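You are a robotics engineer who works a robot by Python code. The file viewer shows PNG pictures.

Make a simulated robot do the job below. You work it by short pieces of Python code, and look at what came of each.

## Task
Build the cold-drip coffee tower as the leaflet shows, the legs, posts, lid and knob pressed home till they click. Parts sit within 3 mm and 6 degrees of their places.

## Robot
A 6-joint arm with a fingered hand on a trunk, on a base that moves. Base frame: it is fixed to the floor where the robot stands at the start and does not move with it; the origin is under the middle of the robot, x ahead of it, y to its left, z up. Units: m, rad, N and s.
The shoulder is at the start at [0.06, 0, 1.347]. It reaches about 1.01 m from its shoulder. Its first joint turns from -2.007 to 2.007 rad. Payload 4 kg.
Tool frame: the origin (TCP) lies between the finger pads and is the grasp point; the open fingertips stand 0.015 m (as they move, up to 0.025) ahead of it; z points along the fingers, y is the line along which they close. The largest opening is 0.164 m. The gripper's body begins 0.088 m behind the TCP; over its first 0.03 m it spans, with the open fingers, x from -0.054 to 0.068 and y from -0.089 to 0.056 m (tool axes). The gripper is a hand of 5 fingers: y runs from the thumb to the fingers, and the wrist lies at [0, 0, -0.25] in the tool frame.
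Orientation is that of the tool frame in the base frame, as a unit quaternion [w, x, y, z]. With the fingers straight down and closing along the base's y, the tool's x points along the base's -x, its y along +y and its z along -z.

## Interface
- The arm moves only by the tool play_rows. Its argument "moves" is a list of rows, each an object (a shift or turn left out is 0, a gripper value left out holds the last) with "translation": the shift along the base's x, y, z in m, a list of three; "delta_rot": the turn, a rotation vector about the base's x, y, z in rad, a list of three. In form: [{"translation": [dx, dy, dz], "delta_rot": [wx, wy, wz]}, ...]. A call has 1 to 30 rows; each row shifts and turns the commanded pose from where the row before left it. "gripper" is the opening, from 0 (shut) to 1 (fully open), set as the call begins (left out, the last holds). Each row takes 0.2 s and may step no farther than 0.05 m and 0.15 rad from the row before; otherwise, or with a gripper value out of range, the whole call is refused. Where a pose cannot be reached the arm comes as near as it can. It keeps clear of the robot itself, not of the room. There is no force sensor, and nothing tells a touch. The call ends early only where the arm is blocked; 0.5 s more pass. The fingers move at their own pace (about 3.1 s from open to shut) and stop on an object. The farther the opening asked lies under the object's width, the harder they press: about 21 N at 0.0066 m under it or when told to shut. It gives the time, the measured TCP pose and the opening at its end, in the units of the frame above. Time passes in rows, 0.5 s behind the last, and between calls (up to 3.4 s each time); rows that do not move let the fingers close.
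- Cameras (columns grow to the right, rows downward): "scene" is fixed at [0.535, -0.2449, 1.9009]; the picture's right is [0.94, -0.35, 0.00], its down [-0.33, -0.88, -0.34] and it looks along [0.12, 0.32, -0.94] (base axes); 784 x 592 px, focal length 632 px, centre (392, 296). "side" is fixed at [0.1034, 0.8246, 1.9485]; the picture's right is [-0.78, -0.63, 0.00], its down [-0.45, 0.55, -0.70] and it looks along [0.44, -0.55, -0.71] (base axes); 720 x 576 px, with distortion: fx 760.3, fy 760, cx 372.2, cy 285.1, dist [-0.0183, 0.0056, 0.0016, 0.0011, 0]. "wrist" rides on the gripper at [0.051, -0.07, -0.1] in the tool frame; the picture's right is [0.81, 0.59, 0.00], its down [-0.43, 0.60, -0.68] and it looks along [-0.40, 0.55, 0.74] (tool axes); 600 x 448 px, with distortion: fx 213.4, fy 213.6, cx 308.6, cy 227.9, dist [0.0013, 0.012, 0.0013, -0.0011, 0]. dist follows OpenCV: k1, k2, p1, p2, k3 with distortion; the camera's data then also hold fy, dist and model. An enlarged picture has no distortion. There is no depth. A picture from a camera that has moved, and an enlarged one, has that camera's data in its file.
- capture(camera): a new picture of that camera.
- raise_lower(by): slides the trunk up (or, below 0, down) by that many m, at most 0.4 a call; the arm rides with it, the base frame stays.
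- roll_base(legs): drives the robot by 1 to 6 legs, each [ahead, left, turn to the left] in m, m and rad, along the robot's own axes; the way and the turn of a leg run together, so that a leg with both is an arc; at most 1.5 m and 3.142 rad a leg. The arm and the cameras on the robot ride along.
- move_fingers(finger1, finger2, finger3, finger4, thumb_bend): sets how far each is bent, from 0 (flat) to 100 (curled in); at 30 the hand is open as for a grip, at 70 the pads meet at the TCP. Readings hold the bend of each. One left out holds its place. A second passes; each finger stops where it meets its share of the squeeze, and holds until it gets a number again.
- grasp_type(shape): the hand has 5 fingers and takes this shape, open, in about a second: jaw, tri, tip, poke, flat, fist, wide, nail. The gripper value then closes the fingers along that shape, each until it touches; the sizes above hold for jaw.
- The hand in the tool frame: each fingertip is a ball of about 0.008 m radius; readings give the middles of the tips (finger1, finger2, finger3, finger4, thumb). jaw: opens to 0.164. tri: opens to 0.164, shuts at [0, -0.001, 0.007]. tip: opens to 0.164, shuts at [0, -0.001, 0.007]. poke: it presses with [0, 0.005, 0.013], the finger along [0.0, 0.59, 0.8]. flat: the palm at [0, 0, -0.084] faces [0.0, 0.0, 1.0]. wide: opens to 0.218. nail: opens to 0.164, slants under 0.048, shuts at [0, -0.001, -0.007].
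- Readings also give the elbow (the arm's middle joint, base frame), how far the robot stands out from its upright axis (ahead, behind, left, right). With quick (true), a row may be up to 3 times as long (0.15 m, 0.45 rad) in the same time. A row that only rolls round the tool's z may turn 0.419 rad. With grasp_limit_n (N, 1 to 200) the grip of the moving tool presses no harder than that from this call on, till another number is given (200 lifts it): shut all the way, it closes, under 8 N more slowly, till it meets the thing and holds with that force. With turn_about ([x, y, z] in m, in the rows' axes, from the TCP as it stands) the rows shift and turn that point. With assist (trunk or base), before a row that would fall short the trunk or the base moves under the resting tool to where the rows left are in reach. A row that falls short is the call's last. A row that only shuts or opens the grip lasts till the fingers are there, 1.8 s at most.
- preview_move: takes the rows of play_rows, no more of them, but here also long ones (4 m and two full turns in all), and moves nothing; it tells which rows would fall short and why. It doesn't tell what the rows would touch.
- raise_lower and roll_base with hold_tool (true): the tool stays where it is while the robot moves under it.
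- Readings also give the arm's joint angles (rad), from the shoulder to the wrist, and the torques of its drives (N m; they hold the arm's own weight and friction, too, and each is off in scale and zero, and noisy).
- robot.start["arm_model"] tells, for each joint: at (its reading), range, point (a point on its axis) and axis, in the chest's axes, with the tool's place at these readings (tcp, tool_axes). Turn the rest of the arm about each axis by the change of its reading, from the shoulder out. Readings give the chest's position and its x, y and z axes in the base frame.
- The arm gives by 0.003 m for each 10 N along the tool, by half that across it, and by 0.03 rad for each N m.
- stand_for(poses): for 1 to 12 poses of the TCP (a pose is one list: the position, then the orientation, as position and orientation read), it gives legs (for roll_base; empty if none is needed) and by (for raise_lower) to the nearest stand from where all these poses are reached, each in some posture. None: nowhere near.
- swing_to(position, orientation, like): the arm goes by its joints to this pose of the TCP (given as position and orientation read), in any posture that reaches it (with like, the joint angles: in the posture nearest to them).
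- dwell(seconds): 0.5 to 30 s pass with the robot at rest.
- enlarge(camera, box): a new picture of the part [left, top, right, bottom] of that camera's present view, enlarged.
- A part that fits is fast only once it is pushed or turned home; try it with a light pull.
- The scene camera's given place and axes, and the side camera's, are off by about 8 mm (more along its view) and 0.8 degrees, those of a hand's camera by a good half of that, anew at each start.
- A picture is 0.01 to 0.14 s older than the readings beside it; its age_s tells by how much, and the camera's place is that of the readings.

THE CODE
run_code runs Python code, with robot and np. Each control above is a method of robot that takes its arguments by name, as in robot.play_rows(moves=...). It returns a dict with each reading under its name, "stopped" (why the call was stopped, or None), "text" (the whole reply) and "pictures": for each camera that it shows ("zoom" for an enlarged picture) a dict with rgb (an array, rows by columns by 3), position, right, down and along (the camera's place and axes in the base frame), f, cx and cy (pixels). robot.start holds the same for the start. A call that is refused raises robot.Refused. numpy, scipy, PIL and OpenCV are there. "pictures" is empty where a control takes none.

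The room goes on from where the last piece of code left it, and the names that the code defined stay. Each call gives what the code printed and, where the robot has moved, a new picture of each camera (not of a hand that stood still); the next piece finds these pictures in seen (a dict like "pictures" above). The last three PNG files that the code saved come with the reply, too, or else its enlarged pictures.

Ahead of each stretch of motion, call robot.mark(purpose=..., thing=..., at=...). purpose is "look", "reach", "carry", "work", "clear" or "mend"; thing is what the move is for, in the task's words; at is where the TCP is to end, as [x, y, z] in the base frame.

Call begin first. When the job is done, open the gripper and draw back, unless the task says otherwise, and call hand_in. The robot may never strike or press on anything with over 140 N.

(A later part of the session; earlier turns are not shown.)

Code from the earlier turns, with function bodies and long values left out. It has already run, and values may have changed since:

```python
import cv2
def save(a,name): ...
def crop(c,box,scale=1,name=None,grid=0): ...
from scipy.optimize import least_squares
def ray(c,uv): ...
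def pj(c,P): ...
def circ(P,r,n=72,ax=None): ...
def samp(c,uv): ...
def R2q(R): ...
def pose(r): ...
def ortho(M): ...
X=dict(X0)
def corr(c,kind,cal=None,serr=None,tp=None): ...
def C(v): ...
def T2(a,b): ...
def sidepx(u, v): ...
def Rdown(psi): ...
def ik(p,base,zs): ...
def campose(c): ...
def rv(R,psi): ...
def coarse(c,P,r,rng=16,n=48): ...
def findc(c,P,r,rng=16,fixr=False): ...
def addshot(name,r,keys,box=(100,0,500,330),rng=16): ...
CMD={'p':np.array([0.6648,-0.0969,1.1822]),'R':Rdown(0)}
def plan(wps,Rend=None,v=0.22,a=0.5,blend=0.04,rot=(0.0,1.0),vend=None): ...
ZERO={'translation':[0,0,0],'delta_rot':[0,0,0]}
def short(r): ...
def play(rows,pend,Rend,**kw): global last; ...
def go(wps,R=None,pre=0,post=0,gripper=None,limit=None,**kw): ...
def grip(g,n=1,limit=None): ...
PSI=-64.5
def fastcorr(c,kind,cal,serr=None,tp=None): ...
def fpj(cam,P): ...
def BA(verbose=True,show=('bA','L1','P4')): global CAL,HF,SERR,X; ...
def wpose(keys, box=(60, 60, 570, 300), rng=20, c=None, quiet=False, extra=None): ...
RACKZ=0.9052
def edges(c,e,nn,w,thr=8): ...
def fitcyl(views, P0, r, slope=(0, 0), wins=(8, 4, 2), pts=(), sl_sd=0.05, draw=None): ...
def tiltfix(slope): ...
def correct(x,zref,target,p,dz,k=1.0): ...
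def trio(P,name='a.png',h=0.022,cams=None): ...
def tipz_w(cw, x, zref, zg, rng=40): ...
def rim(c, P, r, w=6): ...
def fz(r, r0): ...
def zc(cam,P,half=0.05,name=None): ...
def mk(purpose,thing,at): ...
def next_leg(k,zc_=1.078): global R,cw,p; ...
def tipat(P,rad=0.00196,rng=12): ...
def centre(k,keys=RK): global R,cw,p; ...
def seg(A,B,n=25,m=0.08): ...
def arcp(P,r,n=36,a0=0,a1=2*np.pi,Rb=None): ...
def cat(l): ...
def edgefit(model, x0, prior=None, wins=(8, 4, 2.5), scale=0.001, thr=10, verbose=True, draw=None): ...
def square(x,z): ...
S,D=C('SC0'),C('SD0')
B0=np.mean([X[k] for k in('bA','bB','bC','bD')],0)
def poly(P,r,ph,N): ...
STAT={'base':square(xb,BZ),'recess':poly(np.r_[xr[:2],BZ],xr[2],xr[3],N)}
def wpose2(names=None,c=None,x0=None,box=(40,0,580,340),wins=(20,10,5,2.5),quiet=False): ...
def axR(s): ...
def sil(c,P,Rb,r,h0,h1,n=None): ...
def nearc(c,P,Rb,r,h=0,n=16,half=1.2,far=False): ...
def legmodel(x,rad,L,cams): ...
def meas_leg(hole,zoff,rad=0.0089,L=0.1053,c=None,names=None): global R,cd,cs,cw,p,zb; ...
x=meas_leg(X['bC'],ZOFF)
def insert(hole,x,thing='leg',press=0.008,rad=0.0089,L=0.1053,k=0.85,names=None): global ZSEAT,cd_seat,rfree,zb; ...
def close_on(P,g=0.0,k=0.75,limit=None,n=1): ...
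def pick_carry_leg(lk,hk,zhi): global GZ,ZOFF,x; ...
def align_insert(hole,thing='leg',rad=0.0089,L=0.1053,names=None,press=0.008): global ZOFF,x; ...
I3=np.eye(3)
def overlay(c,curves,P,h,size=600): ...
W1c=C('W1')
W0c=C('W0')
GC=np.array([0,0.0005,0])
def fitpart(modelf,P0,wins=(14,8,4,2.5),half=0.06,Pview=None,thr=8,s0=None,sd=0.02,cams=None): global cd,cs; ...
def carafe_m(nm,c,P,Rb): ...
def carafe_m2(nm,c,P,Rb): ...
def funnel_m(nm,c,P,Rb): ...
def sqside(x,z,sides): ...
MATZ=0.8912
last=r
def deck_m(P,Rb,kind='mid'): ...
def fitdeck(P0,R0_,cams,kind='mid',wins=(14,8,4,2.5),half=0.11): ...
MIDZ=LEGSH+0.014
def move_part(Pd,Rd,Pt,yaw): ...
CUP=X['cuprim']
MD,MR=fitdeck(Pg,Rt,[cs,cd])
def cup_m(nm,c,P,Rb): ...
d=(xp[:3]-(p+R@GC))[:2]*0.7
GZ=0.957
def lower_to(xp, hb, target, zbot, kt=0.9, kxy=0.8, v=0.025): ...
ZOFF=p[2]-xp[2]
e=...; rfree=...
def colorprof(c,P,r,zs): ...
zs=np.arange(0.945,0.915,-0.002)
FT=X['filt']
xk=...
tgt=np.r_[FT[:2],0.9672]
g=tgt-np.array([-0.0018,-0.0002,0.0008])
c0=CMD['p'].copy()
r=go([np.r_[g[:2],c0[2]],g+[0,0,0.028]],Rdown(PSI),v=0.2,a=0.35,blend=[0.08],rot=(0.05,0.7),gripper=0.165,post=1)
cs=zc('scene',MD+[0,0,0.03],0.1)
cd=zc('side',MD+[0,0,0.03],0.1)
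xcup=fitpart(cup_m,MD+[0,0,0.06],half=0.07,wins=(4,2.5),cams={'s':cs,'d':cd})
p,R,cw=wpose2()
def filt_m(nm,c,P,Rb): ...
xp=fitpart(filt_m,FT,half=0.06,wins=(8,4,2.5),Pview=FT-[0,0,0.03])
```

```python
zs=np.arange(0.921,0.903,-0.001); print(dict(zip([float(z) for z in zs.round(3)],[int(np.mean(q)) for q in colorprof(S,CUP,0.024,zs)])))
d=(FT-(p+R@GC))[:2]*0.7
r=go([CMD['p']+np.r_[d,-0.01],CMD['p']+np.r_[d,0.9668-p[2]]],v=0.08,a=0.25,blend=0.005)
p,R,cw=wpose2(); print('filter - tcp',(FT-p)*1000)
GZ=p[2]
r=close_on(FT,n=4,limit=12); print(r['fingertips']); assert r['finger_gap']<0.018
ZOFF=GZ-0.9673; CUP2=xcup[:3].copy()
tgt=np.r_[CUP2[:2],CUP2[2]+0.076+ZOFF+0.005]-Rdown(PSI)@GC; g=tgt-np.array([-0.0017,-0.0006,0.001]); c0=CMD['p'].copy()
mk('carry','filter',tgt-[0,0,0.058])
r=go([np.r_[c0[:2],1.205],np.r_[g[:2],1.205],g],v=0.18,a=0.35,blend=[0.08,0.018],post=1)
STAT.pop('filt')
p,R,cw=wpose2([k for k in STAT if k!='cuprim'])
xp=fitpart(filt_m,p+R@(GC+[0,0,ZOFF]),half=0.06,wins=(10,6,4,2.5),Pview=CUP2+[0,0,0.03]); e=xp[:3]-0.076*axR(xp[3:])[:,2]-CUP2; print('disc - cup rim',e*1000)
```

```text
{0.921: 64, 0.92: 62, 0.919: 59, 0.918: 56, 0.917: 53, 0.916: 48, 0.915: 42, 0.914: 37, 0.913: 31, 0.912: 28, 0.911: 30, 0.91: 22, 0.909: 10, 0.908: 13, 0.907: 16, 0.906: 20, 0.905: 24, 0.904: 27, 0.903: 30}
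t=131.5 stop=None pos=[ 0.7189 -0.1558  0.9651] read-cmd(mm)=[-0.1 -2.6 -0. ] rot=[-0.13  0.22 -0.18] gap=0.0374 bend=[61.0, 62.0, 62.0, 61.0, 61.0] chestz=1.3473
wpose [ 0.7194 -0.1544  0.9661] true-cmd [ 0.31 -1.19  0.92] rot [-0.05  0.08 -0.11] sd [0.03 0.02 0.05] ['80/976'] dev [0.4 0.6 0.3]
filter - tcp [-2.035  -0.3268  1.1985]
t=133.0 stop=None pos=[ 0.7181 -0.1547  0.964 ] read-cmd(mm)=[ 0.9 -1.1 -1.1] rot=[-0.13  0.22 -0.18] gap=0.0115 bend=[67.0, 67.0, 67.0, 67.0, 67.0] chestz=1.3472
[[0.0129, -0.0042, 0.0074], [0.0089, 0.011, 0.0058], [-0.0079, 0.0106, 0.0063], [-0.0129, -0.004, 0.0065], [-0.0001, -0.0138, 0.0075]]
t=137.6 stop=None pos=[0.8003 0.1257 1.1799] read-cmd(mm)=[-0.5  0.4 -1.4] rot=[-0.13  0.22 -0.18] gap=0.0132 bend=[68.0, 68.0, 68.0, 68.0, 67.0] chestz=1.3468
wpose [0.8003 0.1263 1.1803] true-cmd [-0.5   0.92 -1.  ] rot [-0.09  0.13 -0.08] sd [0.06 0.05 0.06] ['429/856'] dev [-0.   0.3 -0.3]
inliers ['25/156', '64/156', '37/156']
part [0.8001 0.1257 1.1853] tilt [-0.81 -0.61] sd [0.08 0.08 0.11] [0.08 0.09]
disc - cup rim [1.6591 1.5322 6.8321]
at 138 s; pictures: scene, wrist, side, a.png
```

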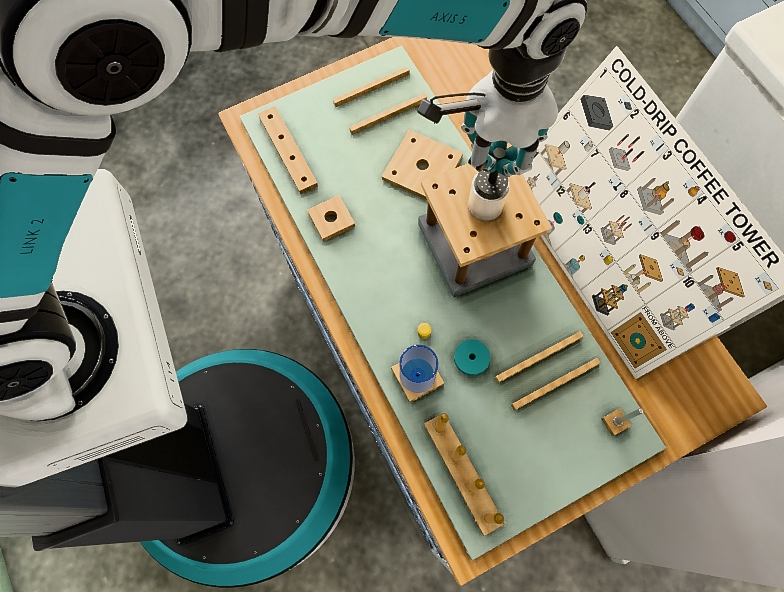

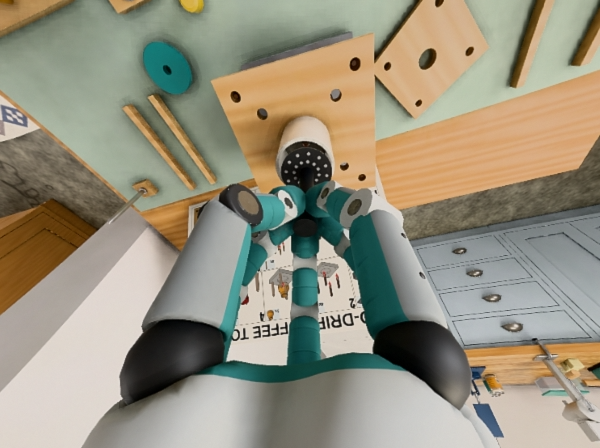

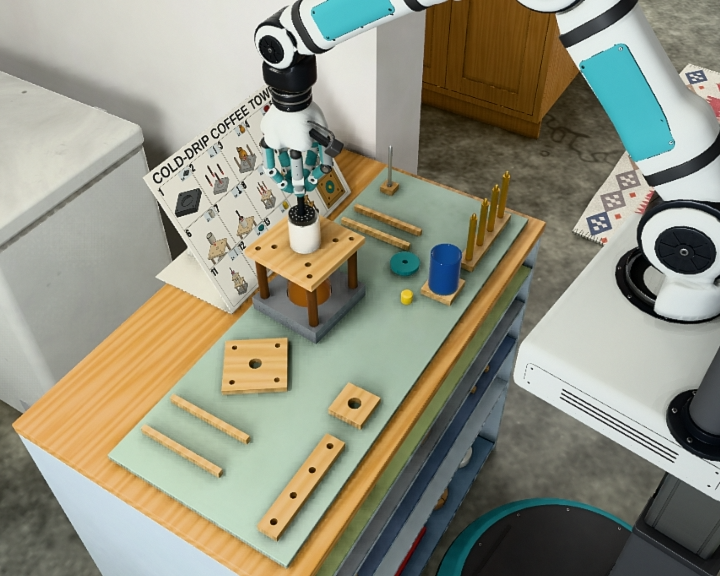

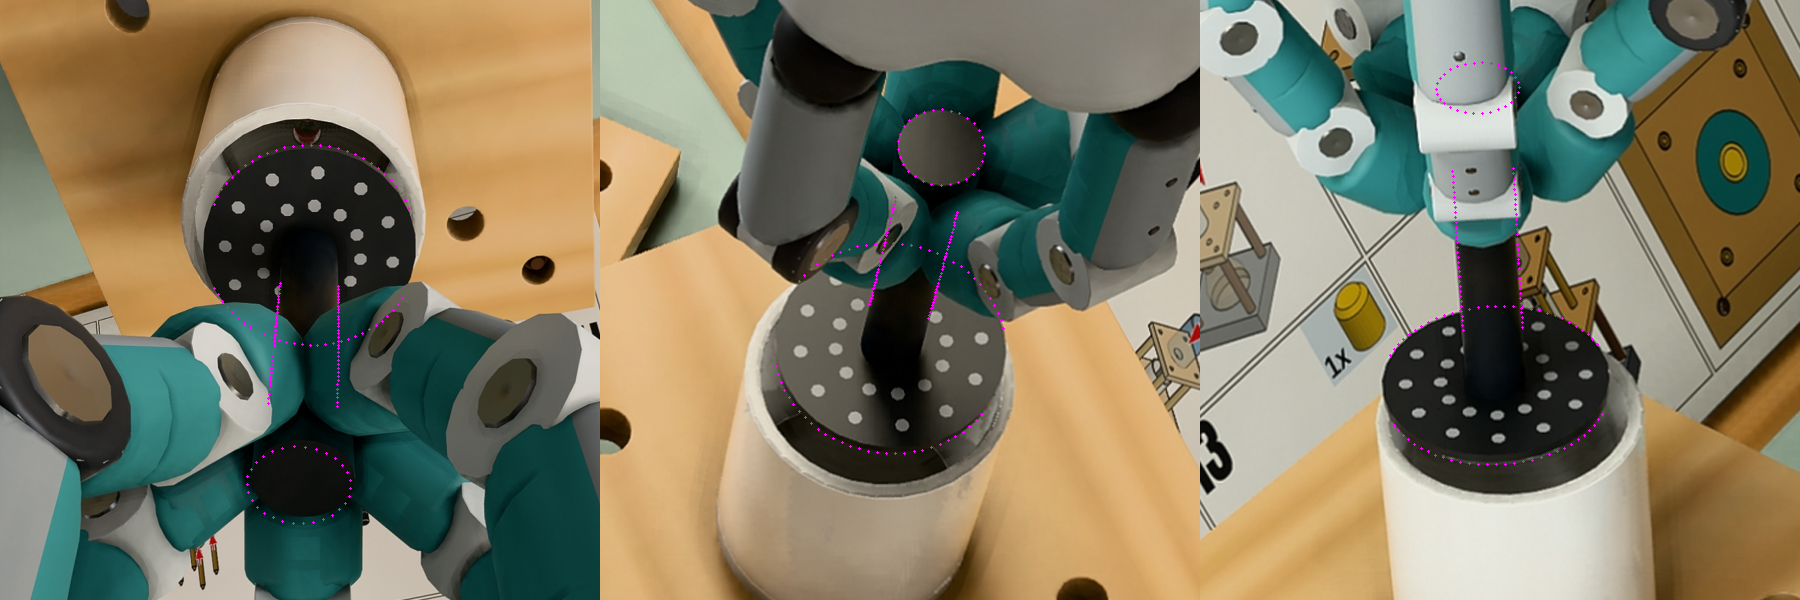

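```python
from scipy import ndimage as ndi
def dots(c,P,rmax=0.021):
    e=pj(c,circ(P,rmax,60)); m=np.zeros(c['rgb'].shape[:2],np.uint8); cv2.fillPoly(m,[e.round().astype(np.int32)],1)
    x0,y0=np.maximum(e.min(0).astype(int)-20,0);x1,y1=e.max(0).astype(int)+20
    g=c['rgb'][y0:y1,x0:x1].astype(np.float32).min(2); px=c['f']/np.linalg.norm(P-c['position']); k=int(px*0.005)|1
    th=cv2.morphologyEx(g,cv2.MORPH_TOPHAT,np.ones((k,k),np.uint8)); lab,n=ndi.label(th>35); o=[]
    A=np.pi*(0.0014*px)**2*abs(ray(c,pj(c,P)[0])[2])
    for i in range(1,n+1):
        w=(lab==i)*th; a=(lab==i).sum(); cy,cx=ndi.center_of_mass(w)
        if 0.55*A<a<2.2*A and m[int(cy)+y0,int(cx)+x0]: o.append((cx+x0,cy+y0))
    return np.array(o)
def dotfit(cams,P0,tilt=False,rr=None):
    ob=[(c,dots(c,P0)) for c in cams]; print([len(d) for c,d in ob])
    def f(x):
        Rb=axR(x[3:5]) if tilt else I3; r_=rr if rr is not None else x[5:7]; o=[]
        for c,d in ob:
            for u in d:
                v=ray(c,u);Q=c['position']+v*((x[:3]-c['position'])@Rb[:,2])/(v@Rb[:,2]);q=np.linalg.norm(Q-x[:3]);o.append((q-(r_[0] if q<(r_[0]+r_[1])/2 else r_[1]))/1e-4)
        return np.r_[o,x[3:5]/0.03,(x[5:7]-[0.011,0.018])/0.002]
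    so=least_squares(f,np.r_[P0,0,0,0.011,0.018],loss='cauchy',x_scale=1e-3); print(so.x,np.median(np.abs(so.fun))); return so.x
a=dotfit([S,D,W0c,W1c],np.r_[FT[:2],0.8955]); DOTR=a[5:7]; DH=FT[2]-a[2]; print('disc top under knob top',DH,'thickness',a[2]-MATZ)
Pdisc=xp[:3]-DH*axR(xp[3:])[:,2]
b=dotfit([cw,cs,cd],Pdisc,True,DOTR)
print('disc top - cup rim',(b[:3]-CUP2)*1000,'tilt',np.degrees(b[3:5]))
xr_=edgefit(lambda x:[(c,)+cat([arcp(b[:3],x[0],60,Rb=axR(b[3:5]))]) for c in(cw,cs,cd)],[0.022],wins=(5,3,2));print('disc r',xr_)
```

```text
[21, 19, 22, 21]
[ 0.7173 -0.1547  0.8956 -0.     -0.      0.011   0.018 ] 0.240096330504265
disc top under knob top 0.07165553551684922 thickness 0.004410035609812901
[17, 20, 20]
[ 0.8011  0.1264  1.1122 -0.0087 -0.001   0.011   0.018 ] 0.4101473060758032
disc top - cup rim [1.6334 1.4109 9.7215] tilt [-0.5    -0.0548]
inliers ['13/60', '32/60', '36/60']
disc r [0.0227]
at 138 s; pictures: none, as the robot has not moved
```

```python
def meas_filter(b,dz,wrist=True):
    global p,R,cw,cs,cd
    p0=p.copy(); p,R,cw=wpose2([k for k in STAT if k!='cuprim'])
    cs=zc('scene',CUP2+[0,0,0.01],0.06); cd=zc('side',CUP2+[0,0,0.01],0.06)
    b=dotfit([cw,cs,cd],b[:3]+p-p0,True,DOTR); print('disc top - cup rim',(b[:3]-CUP2)*1000,'tilt',np.degrees(b[3:5])); trio(CUP2,h=0.045); return b
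r=lower_to(b[:5],-0.004,CUP2,CUP2[2]+0.002,kt=0.8,kxy=0.65,v=0.015)
b=meas_filter(b,0)
if np.linalg.norm(b[:2]-CUP2[:2])<0.0016:
    rfree=last
    r=lower_to(b[:5],-0.004,CUP2,CUP2[2]-0.008,kt=0,kxy=0.7,v=0.015); print('N',fz(r,rfree))
    b=meas_filter(b,0)
```

```text
t=138.5 stop=None pos=[0.7999 0.1235 1.1783] read-cmd(mm)=[-0.3 -1.   0.7] rot=[-0.09 -0.18 -0.18] gap=0.0132 bend=[68.0, 68.0, 68.0, 68.0, 67.0] chestz=1.3468
wpose [0.7998 0.1241 1.1785] true-cmd [-0.35 -0.37  0.9 ] rot [-0.04 -0.29 -0.08] sd [0.06 0.05 0.06] ['432/856'] dev [ 0.4  0.3 -0.1]
[17, 21, 20]
[ 0.8005  0.1238  1.1104 -0.0083 -0.0005  0.011   0.018 ] 0.3589155499773844
disc top - cup rim [ 0.9566 -1.1672  7.8991] tilt [-0.4751 -0.0299]
t=139.9 stop=None pos=[0.7988 0.1246 1.1663] read-cmd(mm)=[-0.7 -0.7  0.6] rot=[-0.09 -0.18 -0.18] gap=0.0132 bend=[68.0, 68.0, 68.0, 68.0, 66.0] chestz=1.3468
N [-2.2  0.6]
wpose [0.798  0.1254 1.1654] true-cmd [-1.54  0.12 -0.25] rot [-0.05 -0.24 -0.08] sd [0.06 0.05 0.06] ['410/856'] dev [ 0.   0.6 -0.8]
[17, 20, 17]
[ 0.7987  0.1256  1.0975 -0.0041  0.0047  0.011   0.018 ] 1.1649697876880625
disc top - cup rim [-0.8134  0.5922 -5.0646] tilt [-0.2334  0.2711]
at 140 s; pictures: scene, wrist, side, a.png
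```

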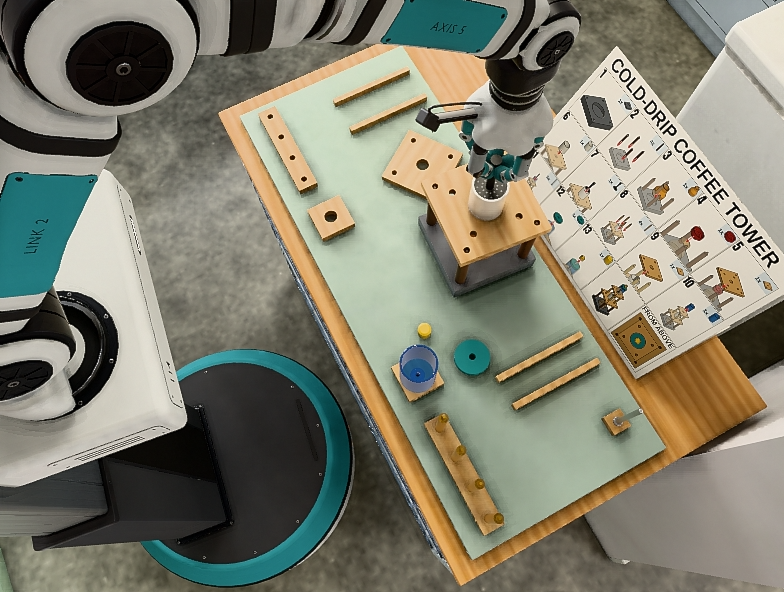

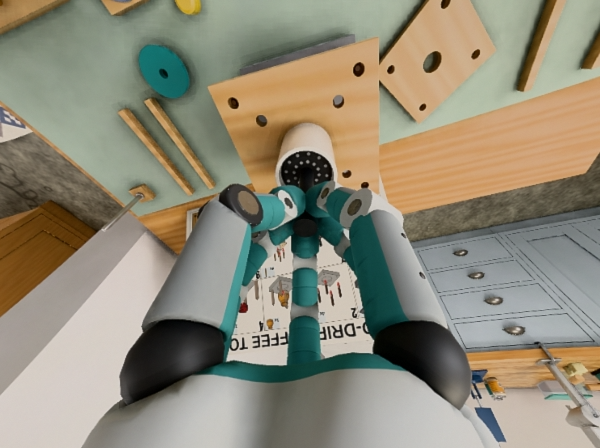

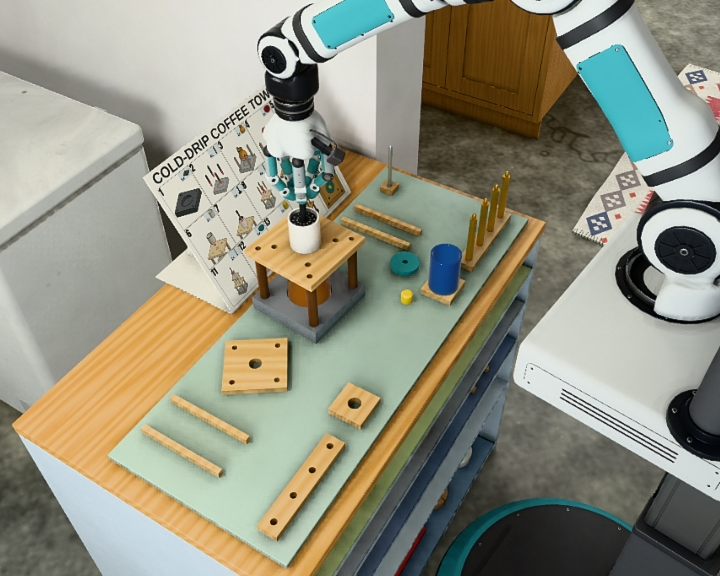

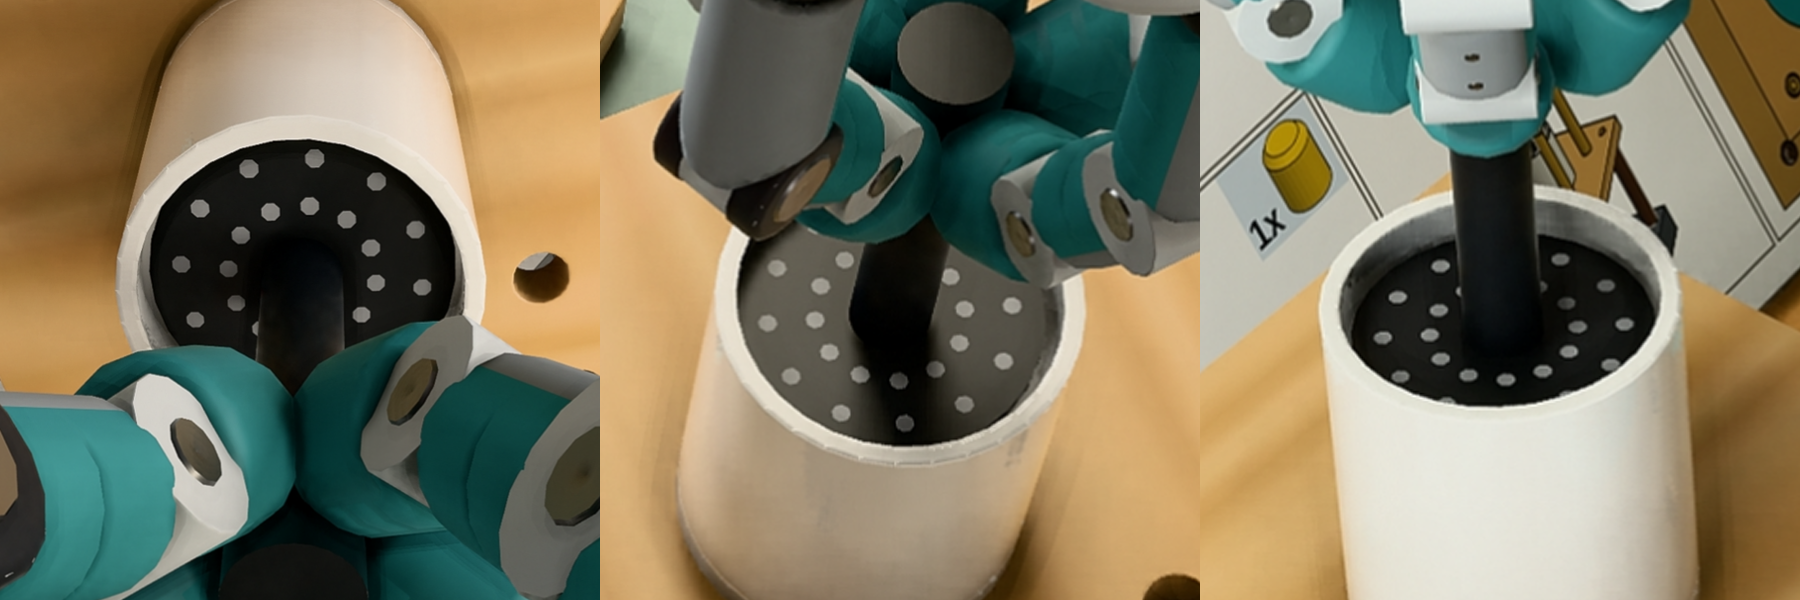

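```python
rfree=last; p0=p.copy()
r=go([CMD['p']+[0.0006,-0.0002,-0.0445]],v=0.04,a=0.15); F=fz(r,rfree); print('N',F)
p,R,cw=wpose2([k for k in STAT if k!='cuprim']); print('disc top - rim',(b[:3]+p-p0-CUP2)*1000)
cs=zc('scene',CUP2,0.06); cd=zc('side',CUP2,0.06); trio(CUP2,h=0.045)
```

```text
t=141.6 stop=None pos=[0.7989 0.1242 1.1208] read-cmd(mm)=[-1.2 -0.9 -0.4] rot=[-0.09 -0.18 -0.18] gap=0.0132 bend=[68.0, 68.0, 68.0, 68.0, 66.0] chestz=1.3468
N [-1.4  0.9]
wpose [0.7985 0.1255 1.1214] true-cmd [-1.62  0.37  0.24] rot [-0.03 -0.29 -0.08] sd [0.04 0.05 0.05] ['333/856'] dev [-0.1  0.4 -0. ]
disc top - rim [ -0.2999   0.6432 -49.078 ]
at 142 s; pictures: scene, wrist, side, a.png
```

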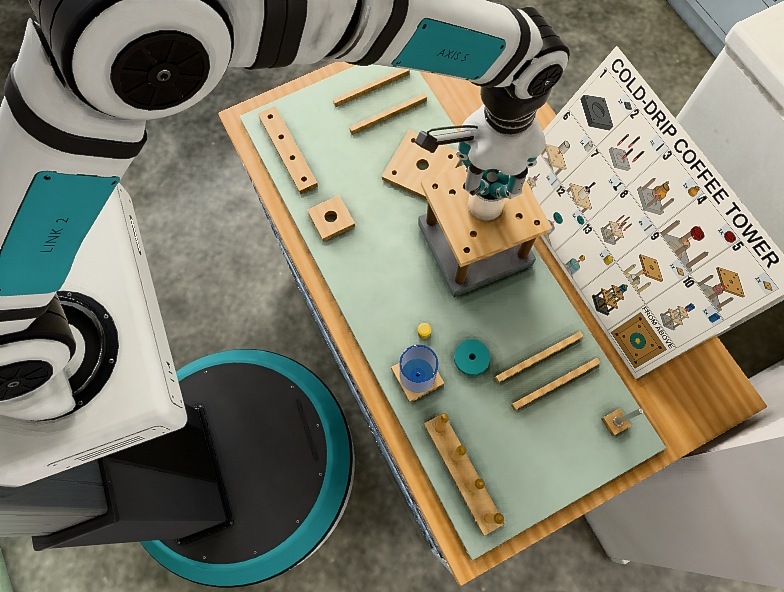

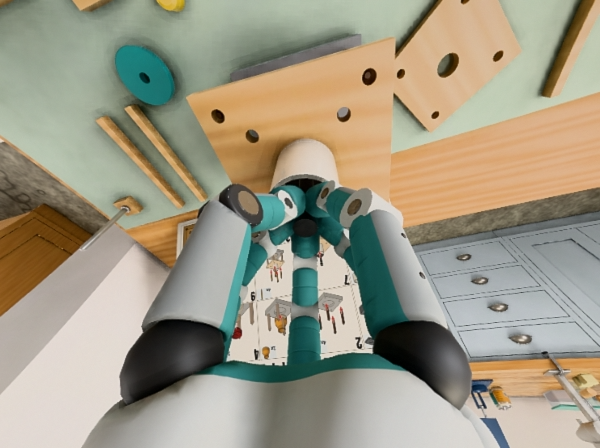

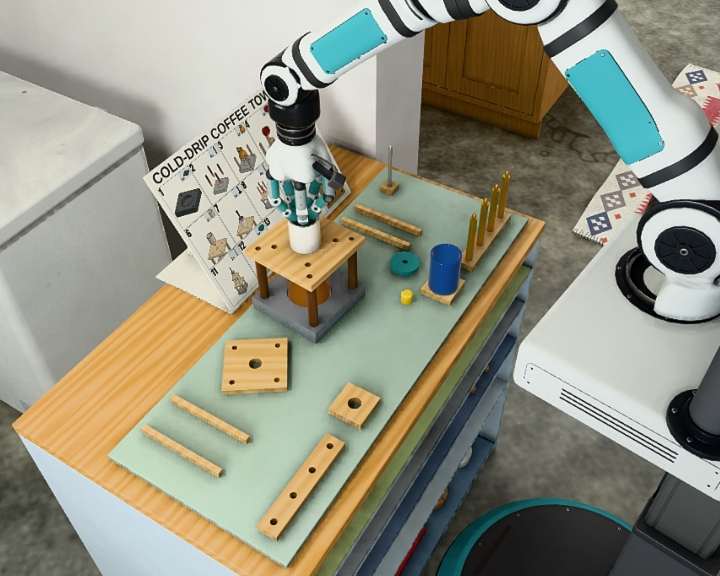

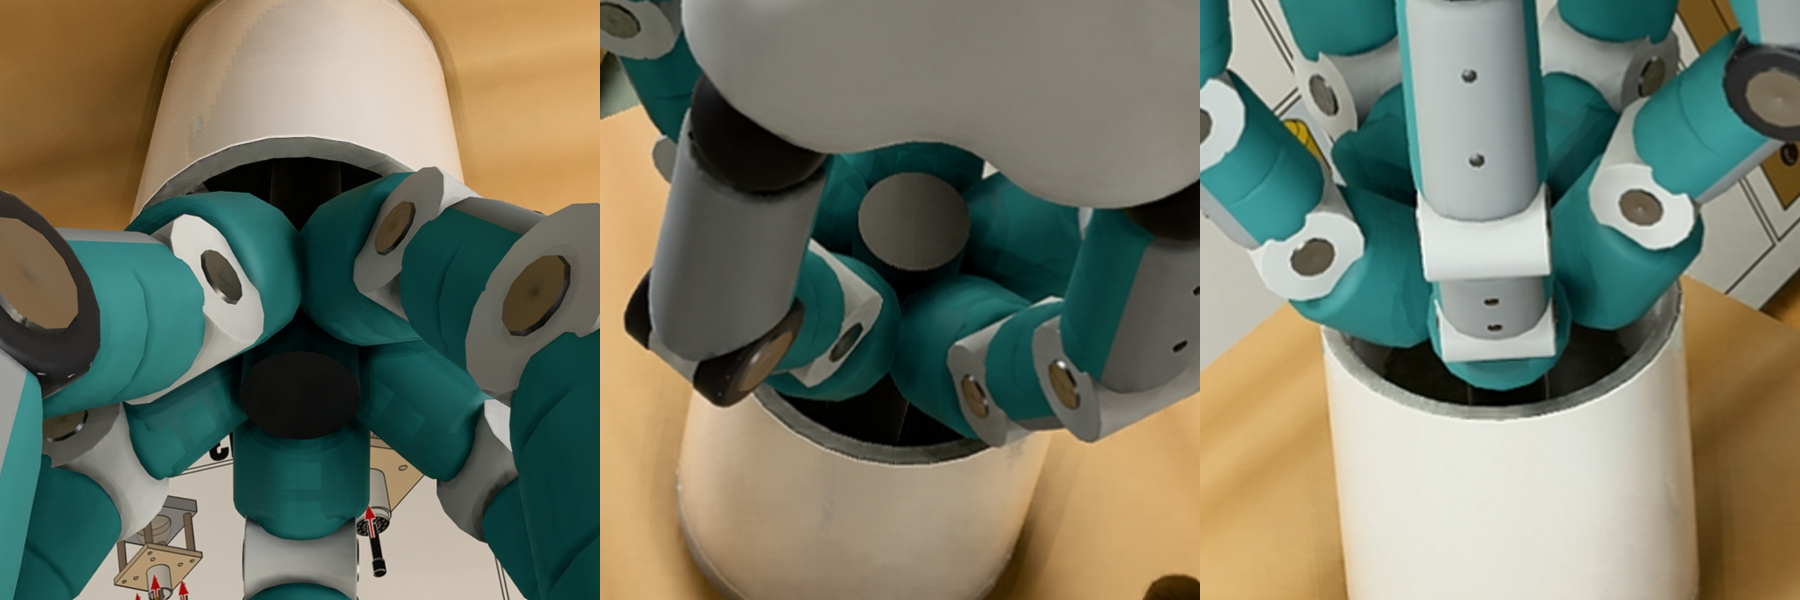

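```python
rfree=last
r=go([CMD['p']+[0,0,-0.0037]],v=0.012); F=fz(r,rfree); print('N',F)
p,R,cw=wpose2([k for k in STAT if k!='cuprim']); print('disc top - rim',(b[:3]+p-p0-CUP2)*1000)
cs=zc('scene',CUP2,0.06); cd=zc('side',CUP2,0.06); trio(CUP2,h=0.045)
```

```text
t=142.2 stop=None pos=[0.7993 0.1242 1.1183] read-cmd(mm)=[-0.8 -0.9  0.8] rot=[ 0.01 -0.24 -0.08] gap=0.0132 bend=[68.0, 68.0, 68.0, 68.0, 66.0] chestz=1.3469
N [8.6 6. ]
wpose [0.7994 0.125  1.1197] true-cmd [-0.65 -0.06  2.2 ] rot [-0.03 -0.4  -0.08] sd [0.04 0.05 0.05] ['330/856'] dev [-0.1  0.4  0.8]
disc top - rim [  0.678    0.2148 -50.8174]
at 142 s; pictures: scene, wrist, side, a.png
```

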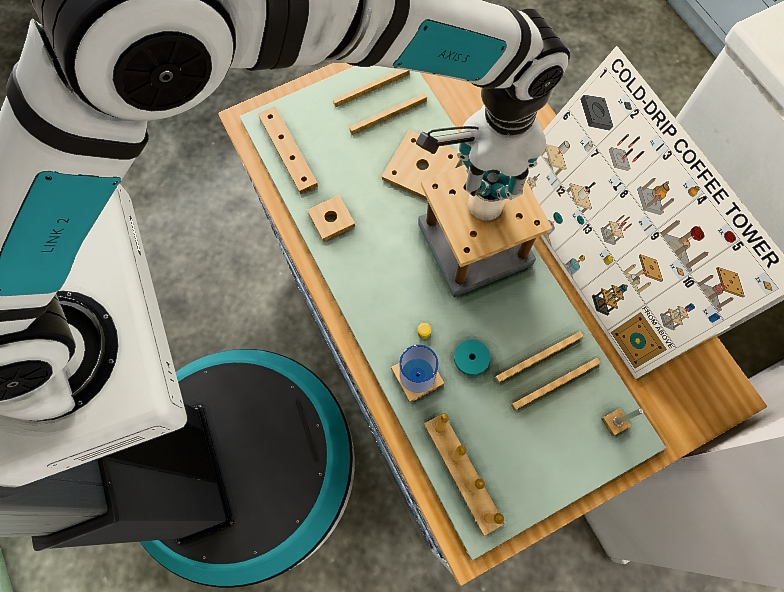

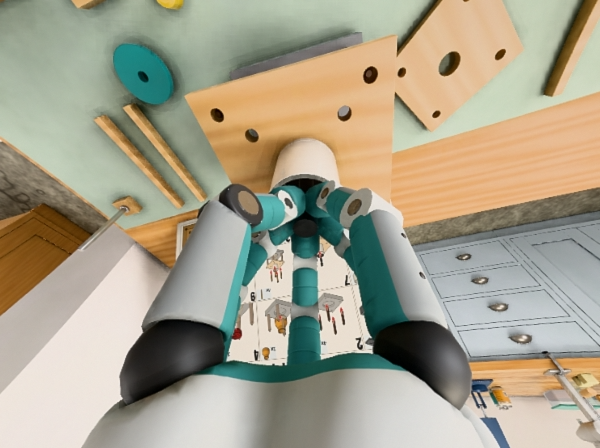

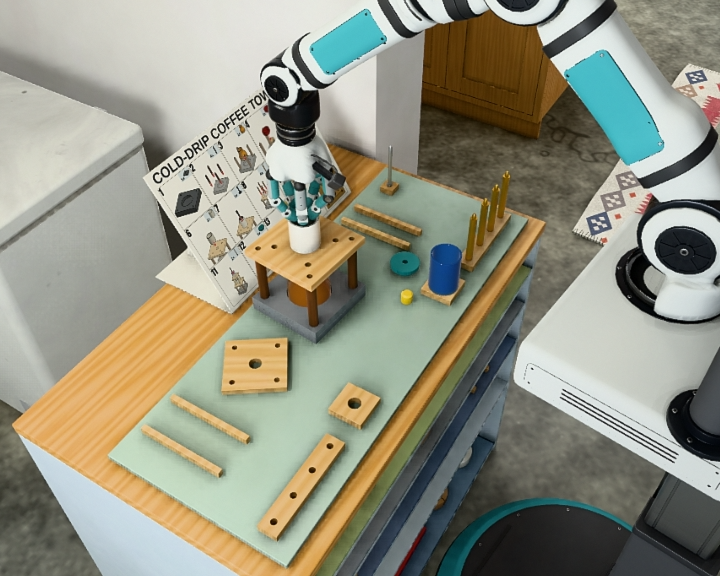

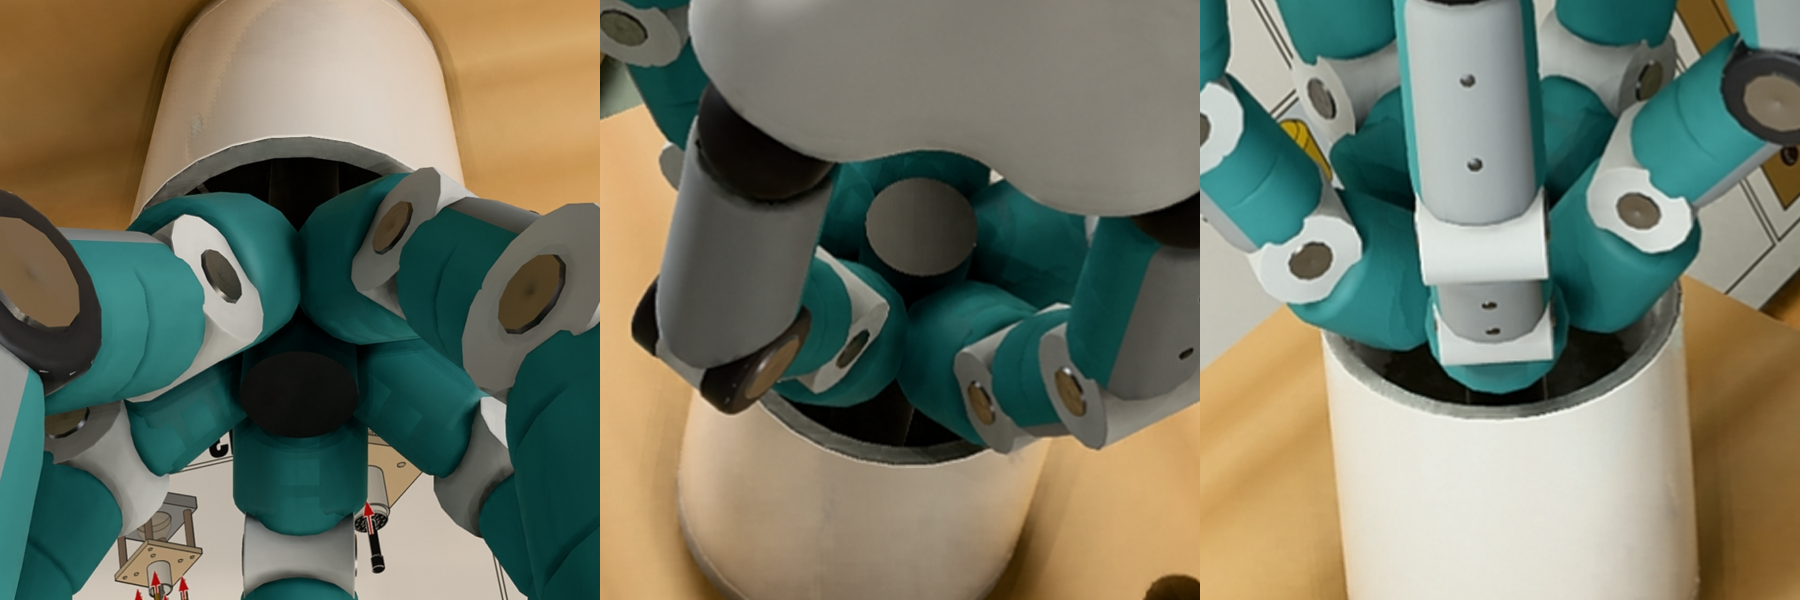

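```python
mk('clear','filter',CMD['p']+[0,0,0.04])
r=play([{'translation':[0,0,0.0018],'delta_rot':[0,0,0]}]+[ZERO]*2,CMD['p']+[0,0,0.0018],CMD['R'],gripper=0.135)
GC=np.array([0,0.0006,0])
def next_post(k,zc_,g_=0.15,OFF=np.array([-0.0016,-0.0006,0.0009])):
    global p,R,cw
    tgt=np.r_[X[k][:2],0.9953]-Rdown(PSI)@GC; g=tgt-OFF; c0=CMD['p'].copy()
    mk('reach','post',tgt)
    mid=c0[:2]+(g[:2]-c0[:2])*0.3
    r=go([np.r_[c0[:2],zc_+0.01],np.r_[mid,zc_],np.r_[g[:2],1.085],g],Rdown(PSI),v=0.2,a=0.35,blend=[0.02,0.06,0.035],rot=(0.15,0.7),gripper=g_,limit=200,post=1)
    p,R,cw=wpose2(box=(0,0,600,400)); print('post - grip centre mm',(X[k]-(p+R@GC))[:2]*1000)
    f=findc(cw,X[k],0.00196,10); print('tip check px',None if f is None else (np.round(f['d'],1),round(f['r']*1000,2)))
    crop(cw,[900,500,2800,2100],0.45,'a.png')
next_post('P4',1.155)
cs=zc('scene',MD+[0,0,0.03],0.12); cd=zc('side',MD+[0,0,0.03],0.12)
MD,MR=fitdeck(MD,MR,[cs,cd],wins=(4,2.5)); STAT['middeck']=deck_m(MD,MR)
xcup=fitpart(cup_m,CUP2,half=0.07,wins=(4,2.5),cams={'s':cs,'d':cd}); print('cup - axis',(xcup[:3]-np.r_[B0[:2],MIDZ+0.06])*1000)
CUP2=xcup[:3].copy(); STAT['cuprim']=cat([arcp(CUP2,0.027,48),arcp(CUP2,0.024,48)])
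FT2=tipat(np.r_[CUP2[:2],MD[2]+0.081],0.0079); print('filter top - axis',(FT2-np.r_[B0[:2],MD[2]])*1000); STAT['filt']=arcp(FT2,0.0079,24)
crop(cw,[900,500,2800,2100],0.45,'b.png');
```

```text
t=143.3 stop=None pos=[0.7985 0.1231 1.1188] read-cmd(mm)=[-1.6 -2.  -0.5] rot=[-0.    0.17 -0.18] gap=0.0269 bend=[64.0, 64.0, 64.0, 64.0, 63.0] chestz=1.3467
t=147.9 stop=None pos=[ 0.6426 -0.2985  0.9969] read-cmd(mm)=[-2.4 -1.8  2.5] rot=[ 0.32  0.07 -0.02] gap=0.0323 bend=[62.0, 62.0, 62.0, 62.0, 62.0] chestz=1.3473
wpose [ 0.6426 -0.2968  0.9961] true-cmd [-2.43 -0.04  1.66] rot [ 0.22  0.02 -0.04] sd [0.08 0.05 0.06] ['79/952'] dev [ 0.2  1.5 -0.3]
post - grip centre mm [ 0.8254 -0.564 ]
tip check px (array([ 0., -0.]), np.float64(1.98))
inliers ['194/240', '159/240']
deck [0.7999 0.1258 1.0422] yaw 2.31 normal tilt [0.05 0.01] sd [0.03 0.03 0.05]
inliers ['178/190', '150/190']
part [0.7995 0.125  1.1025] tilt [-0.02 -0.05] sd [0.05 0.05 0.07] [0.1  0.09]
cup - axis [-0.0042 -0.7315  0.0577]
found [0.7989 0.1246 1.1234] diff mm [-0.57 -0.37  0.24] miss 0.02
filter top - axis [-0.5763 -1.101  81.2367]
at 148 s; pictures: scene, wrist, side, a.png, b.png
```

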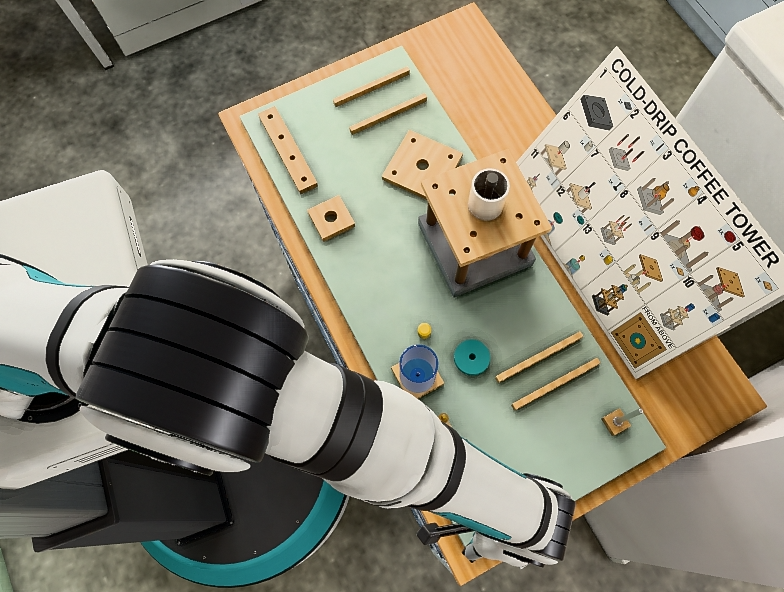

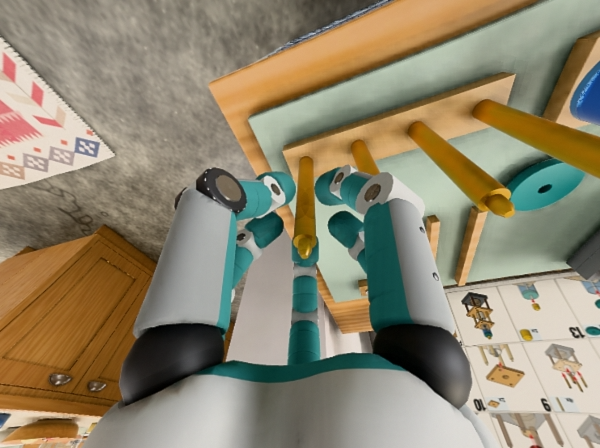

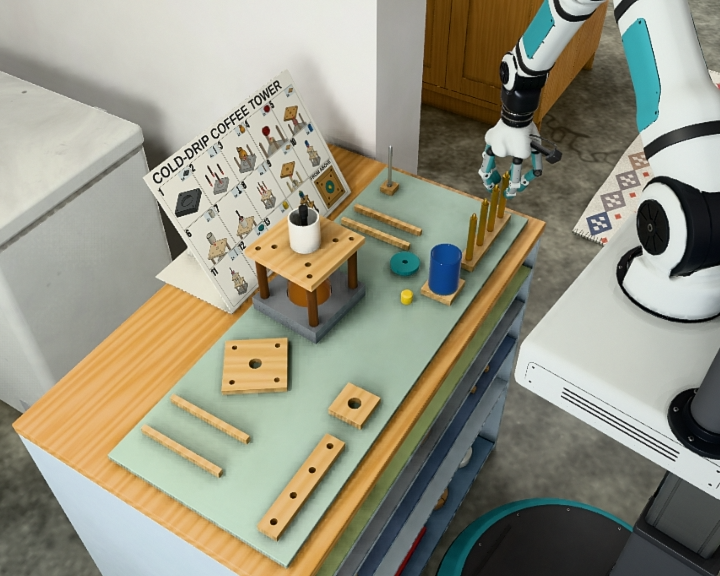

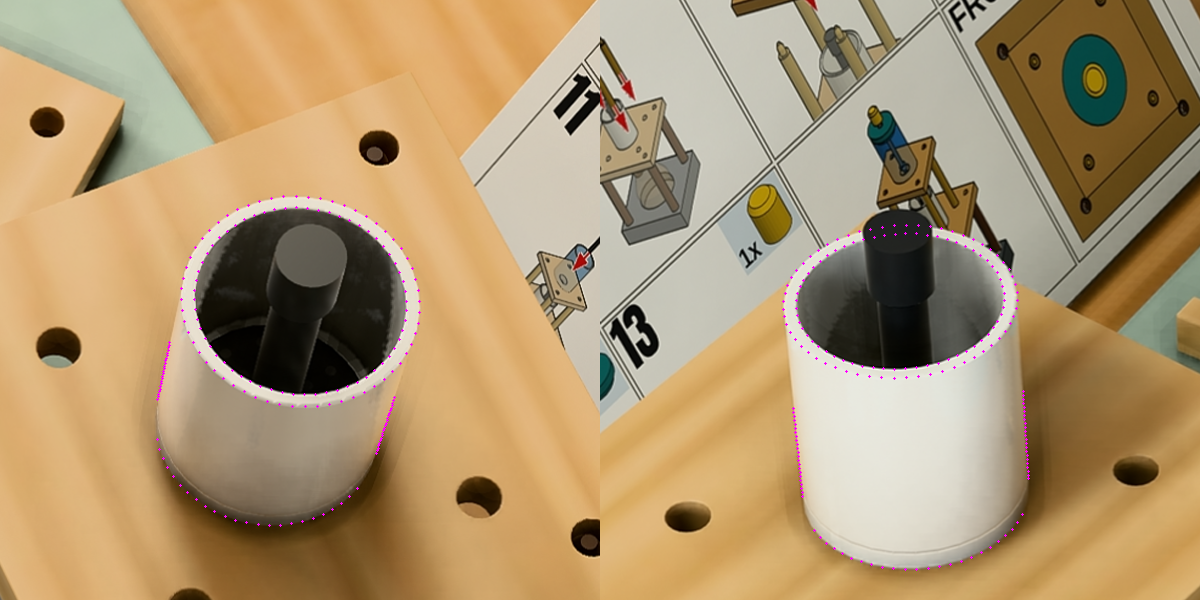

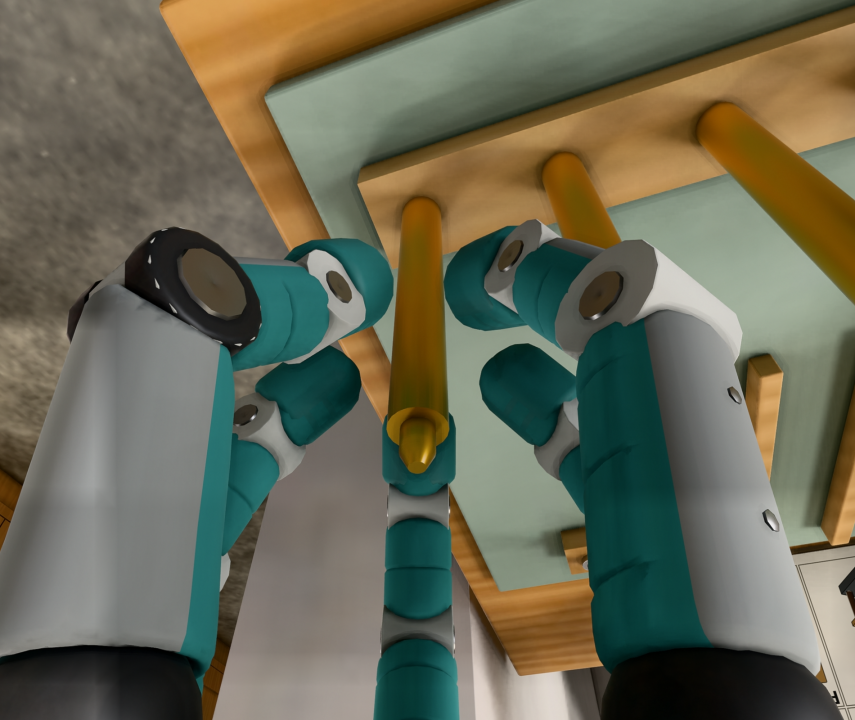

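```python
def ih(sx,sy): return MD+MR@[0.038*sx,0.038*sy,0]
def legmodel(x,rad,L,cams):
    P=x[:3];Rb=axR(x[3:5]);o=[]
    for nm,c in cams.items():
        l=[sil(c,P,Rb,rad,0.001,0.030 if nm=='w' else 0.045),nearc(c,P,Rb,rad)]
        if nm=='w': l+=[sil(c,P,Rb,rad,L-0.007,L-0.001),arcp(P+Rb[:,2]*(L+0.011),0.00196,20,Rb=Rb),arcp(P+Rb[:,2]*L,rad,24,Rb=Rb)]
        o.append((c,)+cat(l))
    legmodel.last=o
    return o
def trio2(P,h=0.04,name='b.png'): save(np.hstack([overlay(c,[Q],P,h) for c,Q,T in legmodel.last]),name)
def pick_carry_post(k,hole,zhi,OFFB=np.array([-0.0015,-0.0003,0.0005])):
    global ZOFF,x,GZ
    GZ=p[2]
    r=close_on(X[k],n=4); print(r['fingertips'])
    assert r['finger_gap']<0.014
    ZOFF=GZ-RACKZ-0.0008; STAT.pop(k)
    tgt=np.r_[hole[:2],hole[2]+ZOFF+0.018]-Rdown(PSI)@GC; g=tgt-OFFB
    mk('carry','post',tgt)
    c0=CMD['p'].copy(); mid=c0[:2]+(g[:2]-c0[:2])*0.55
    w=[np.r_[c0[:2],1.14],np.r_[mid,zhi],np.r_[g[:2],zhi],g]; kw=dict(v=0.2,a=0.35,blend=[0.06,0.08,0.025])
    pv=robot.preview_move(moves=plan(w,**kw)[0][:30])['text'].split('\n')[0]; print(pv); assert 'every row' in pv
    r=go(w,post=1,**kw)
    x=meas_leg(hole,ZOFF,0.0069); trio(hole+[0,0,0.005]); trio2(hole+[0,0,0.02])
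pick_carry_post('P4',ih(1,1),1.243)
```

```text
t=149.9 stop=None pos=[ 0.6442 -0.2967  0.9962] read-cmd(mm)=[-1.4  0.4  1.8] rot=[ 0.32  0.07 -0.02] gap=0.0097 bend=[68.0, 69.0, 69.0, 69.0, 67.0] chestz=1.3473
[[0.0115, -0.0031, 0.0059], [0.0067, 0.0091, 0.006], [-0.0062, 0.0091, 0.0062], [-0.0109, -0.0021, 0.0063], [0.0004, -0.0123, 0.0064]]
every row is in reach
t=155.5 stop=None pos=[0.8367 0.1628 1.1505] read-cmd(mm)=[-0.6 -2.5  0.8] rot=[ 0.16  0.04 -0.02] gap=0.0097 bend=[69.0, 69.0, 69.0, 68.0, 67.0] chestz=1.3462
wpose [0.8359 0.1646 1.151 ] true-cmd [-1.39 -0.68  1.3 ] rot [ 0.15  0.01 -0.05] sd [0.04 0.05 0.05] ['390/944'] dev [-0.3  1.3  0.3]
inliers ['98/118', '67/88', '5/88']
peg-hole mm [-0.47 -0.56] tilt [-0.81 -0.05] shoulder over top mm 19.63 zoff 0.0892 sd [0.06 0.03 0.13]
at 155 s; pictures: scene, wrist, side, a.png, b.png
```

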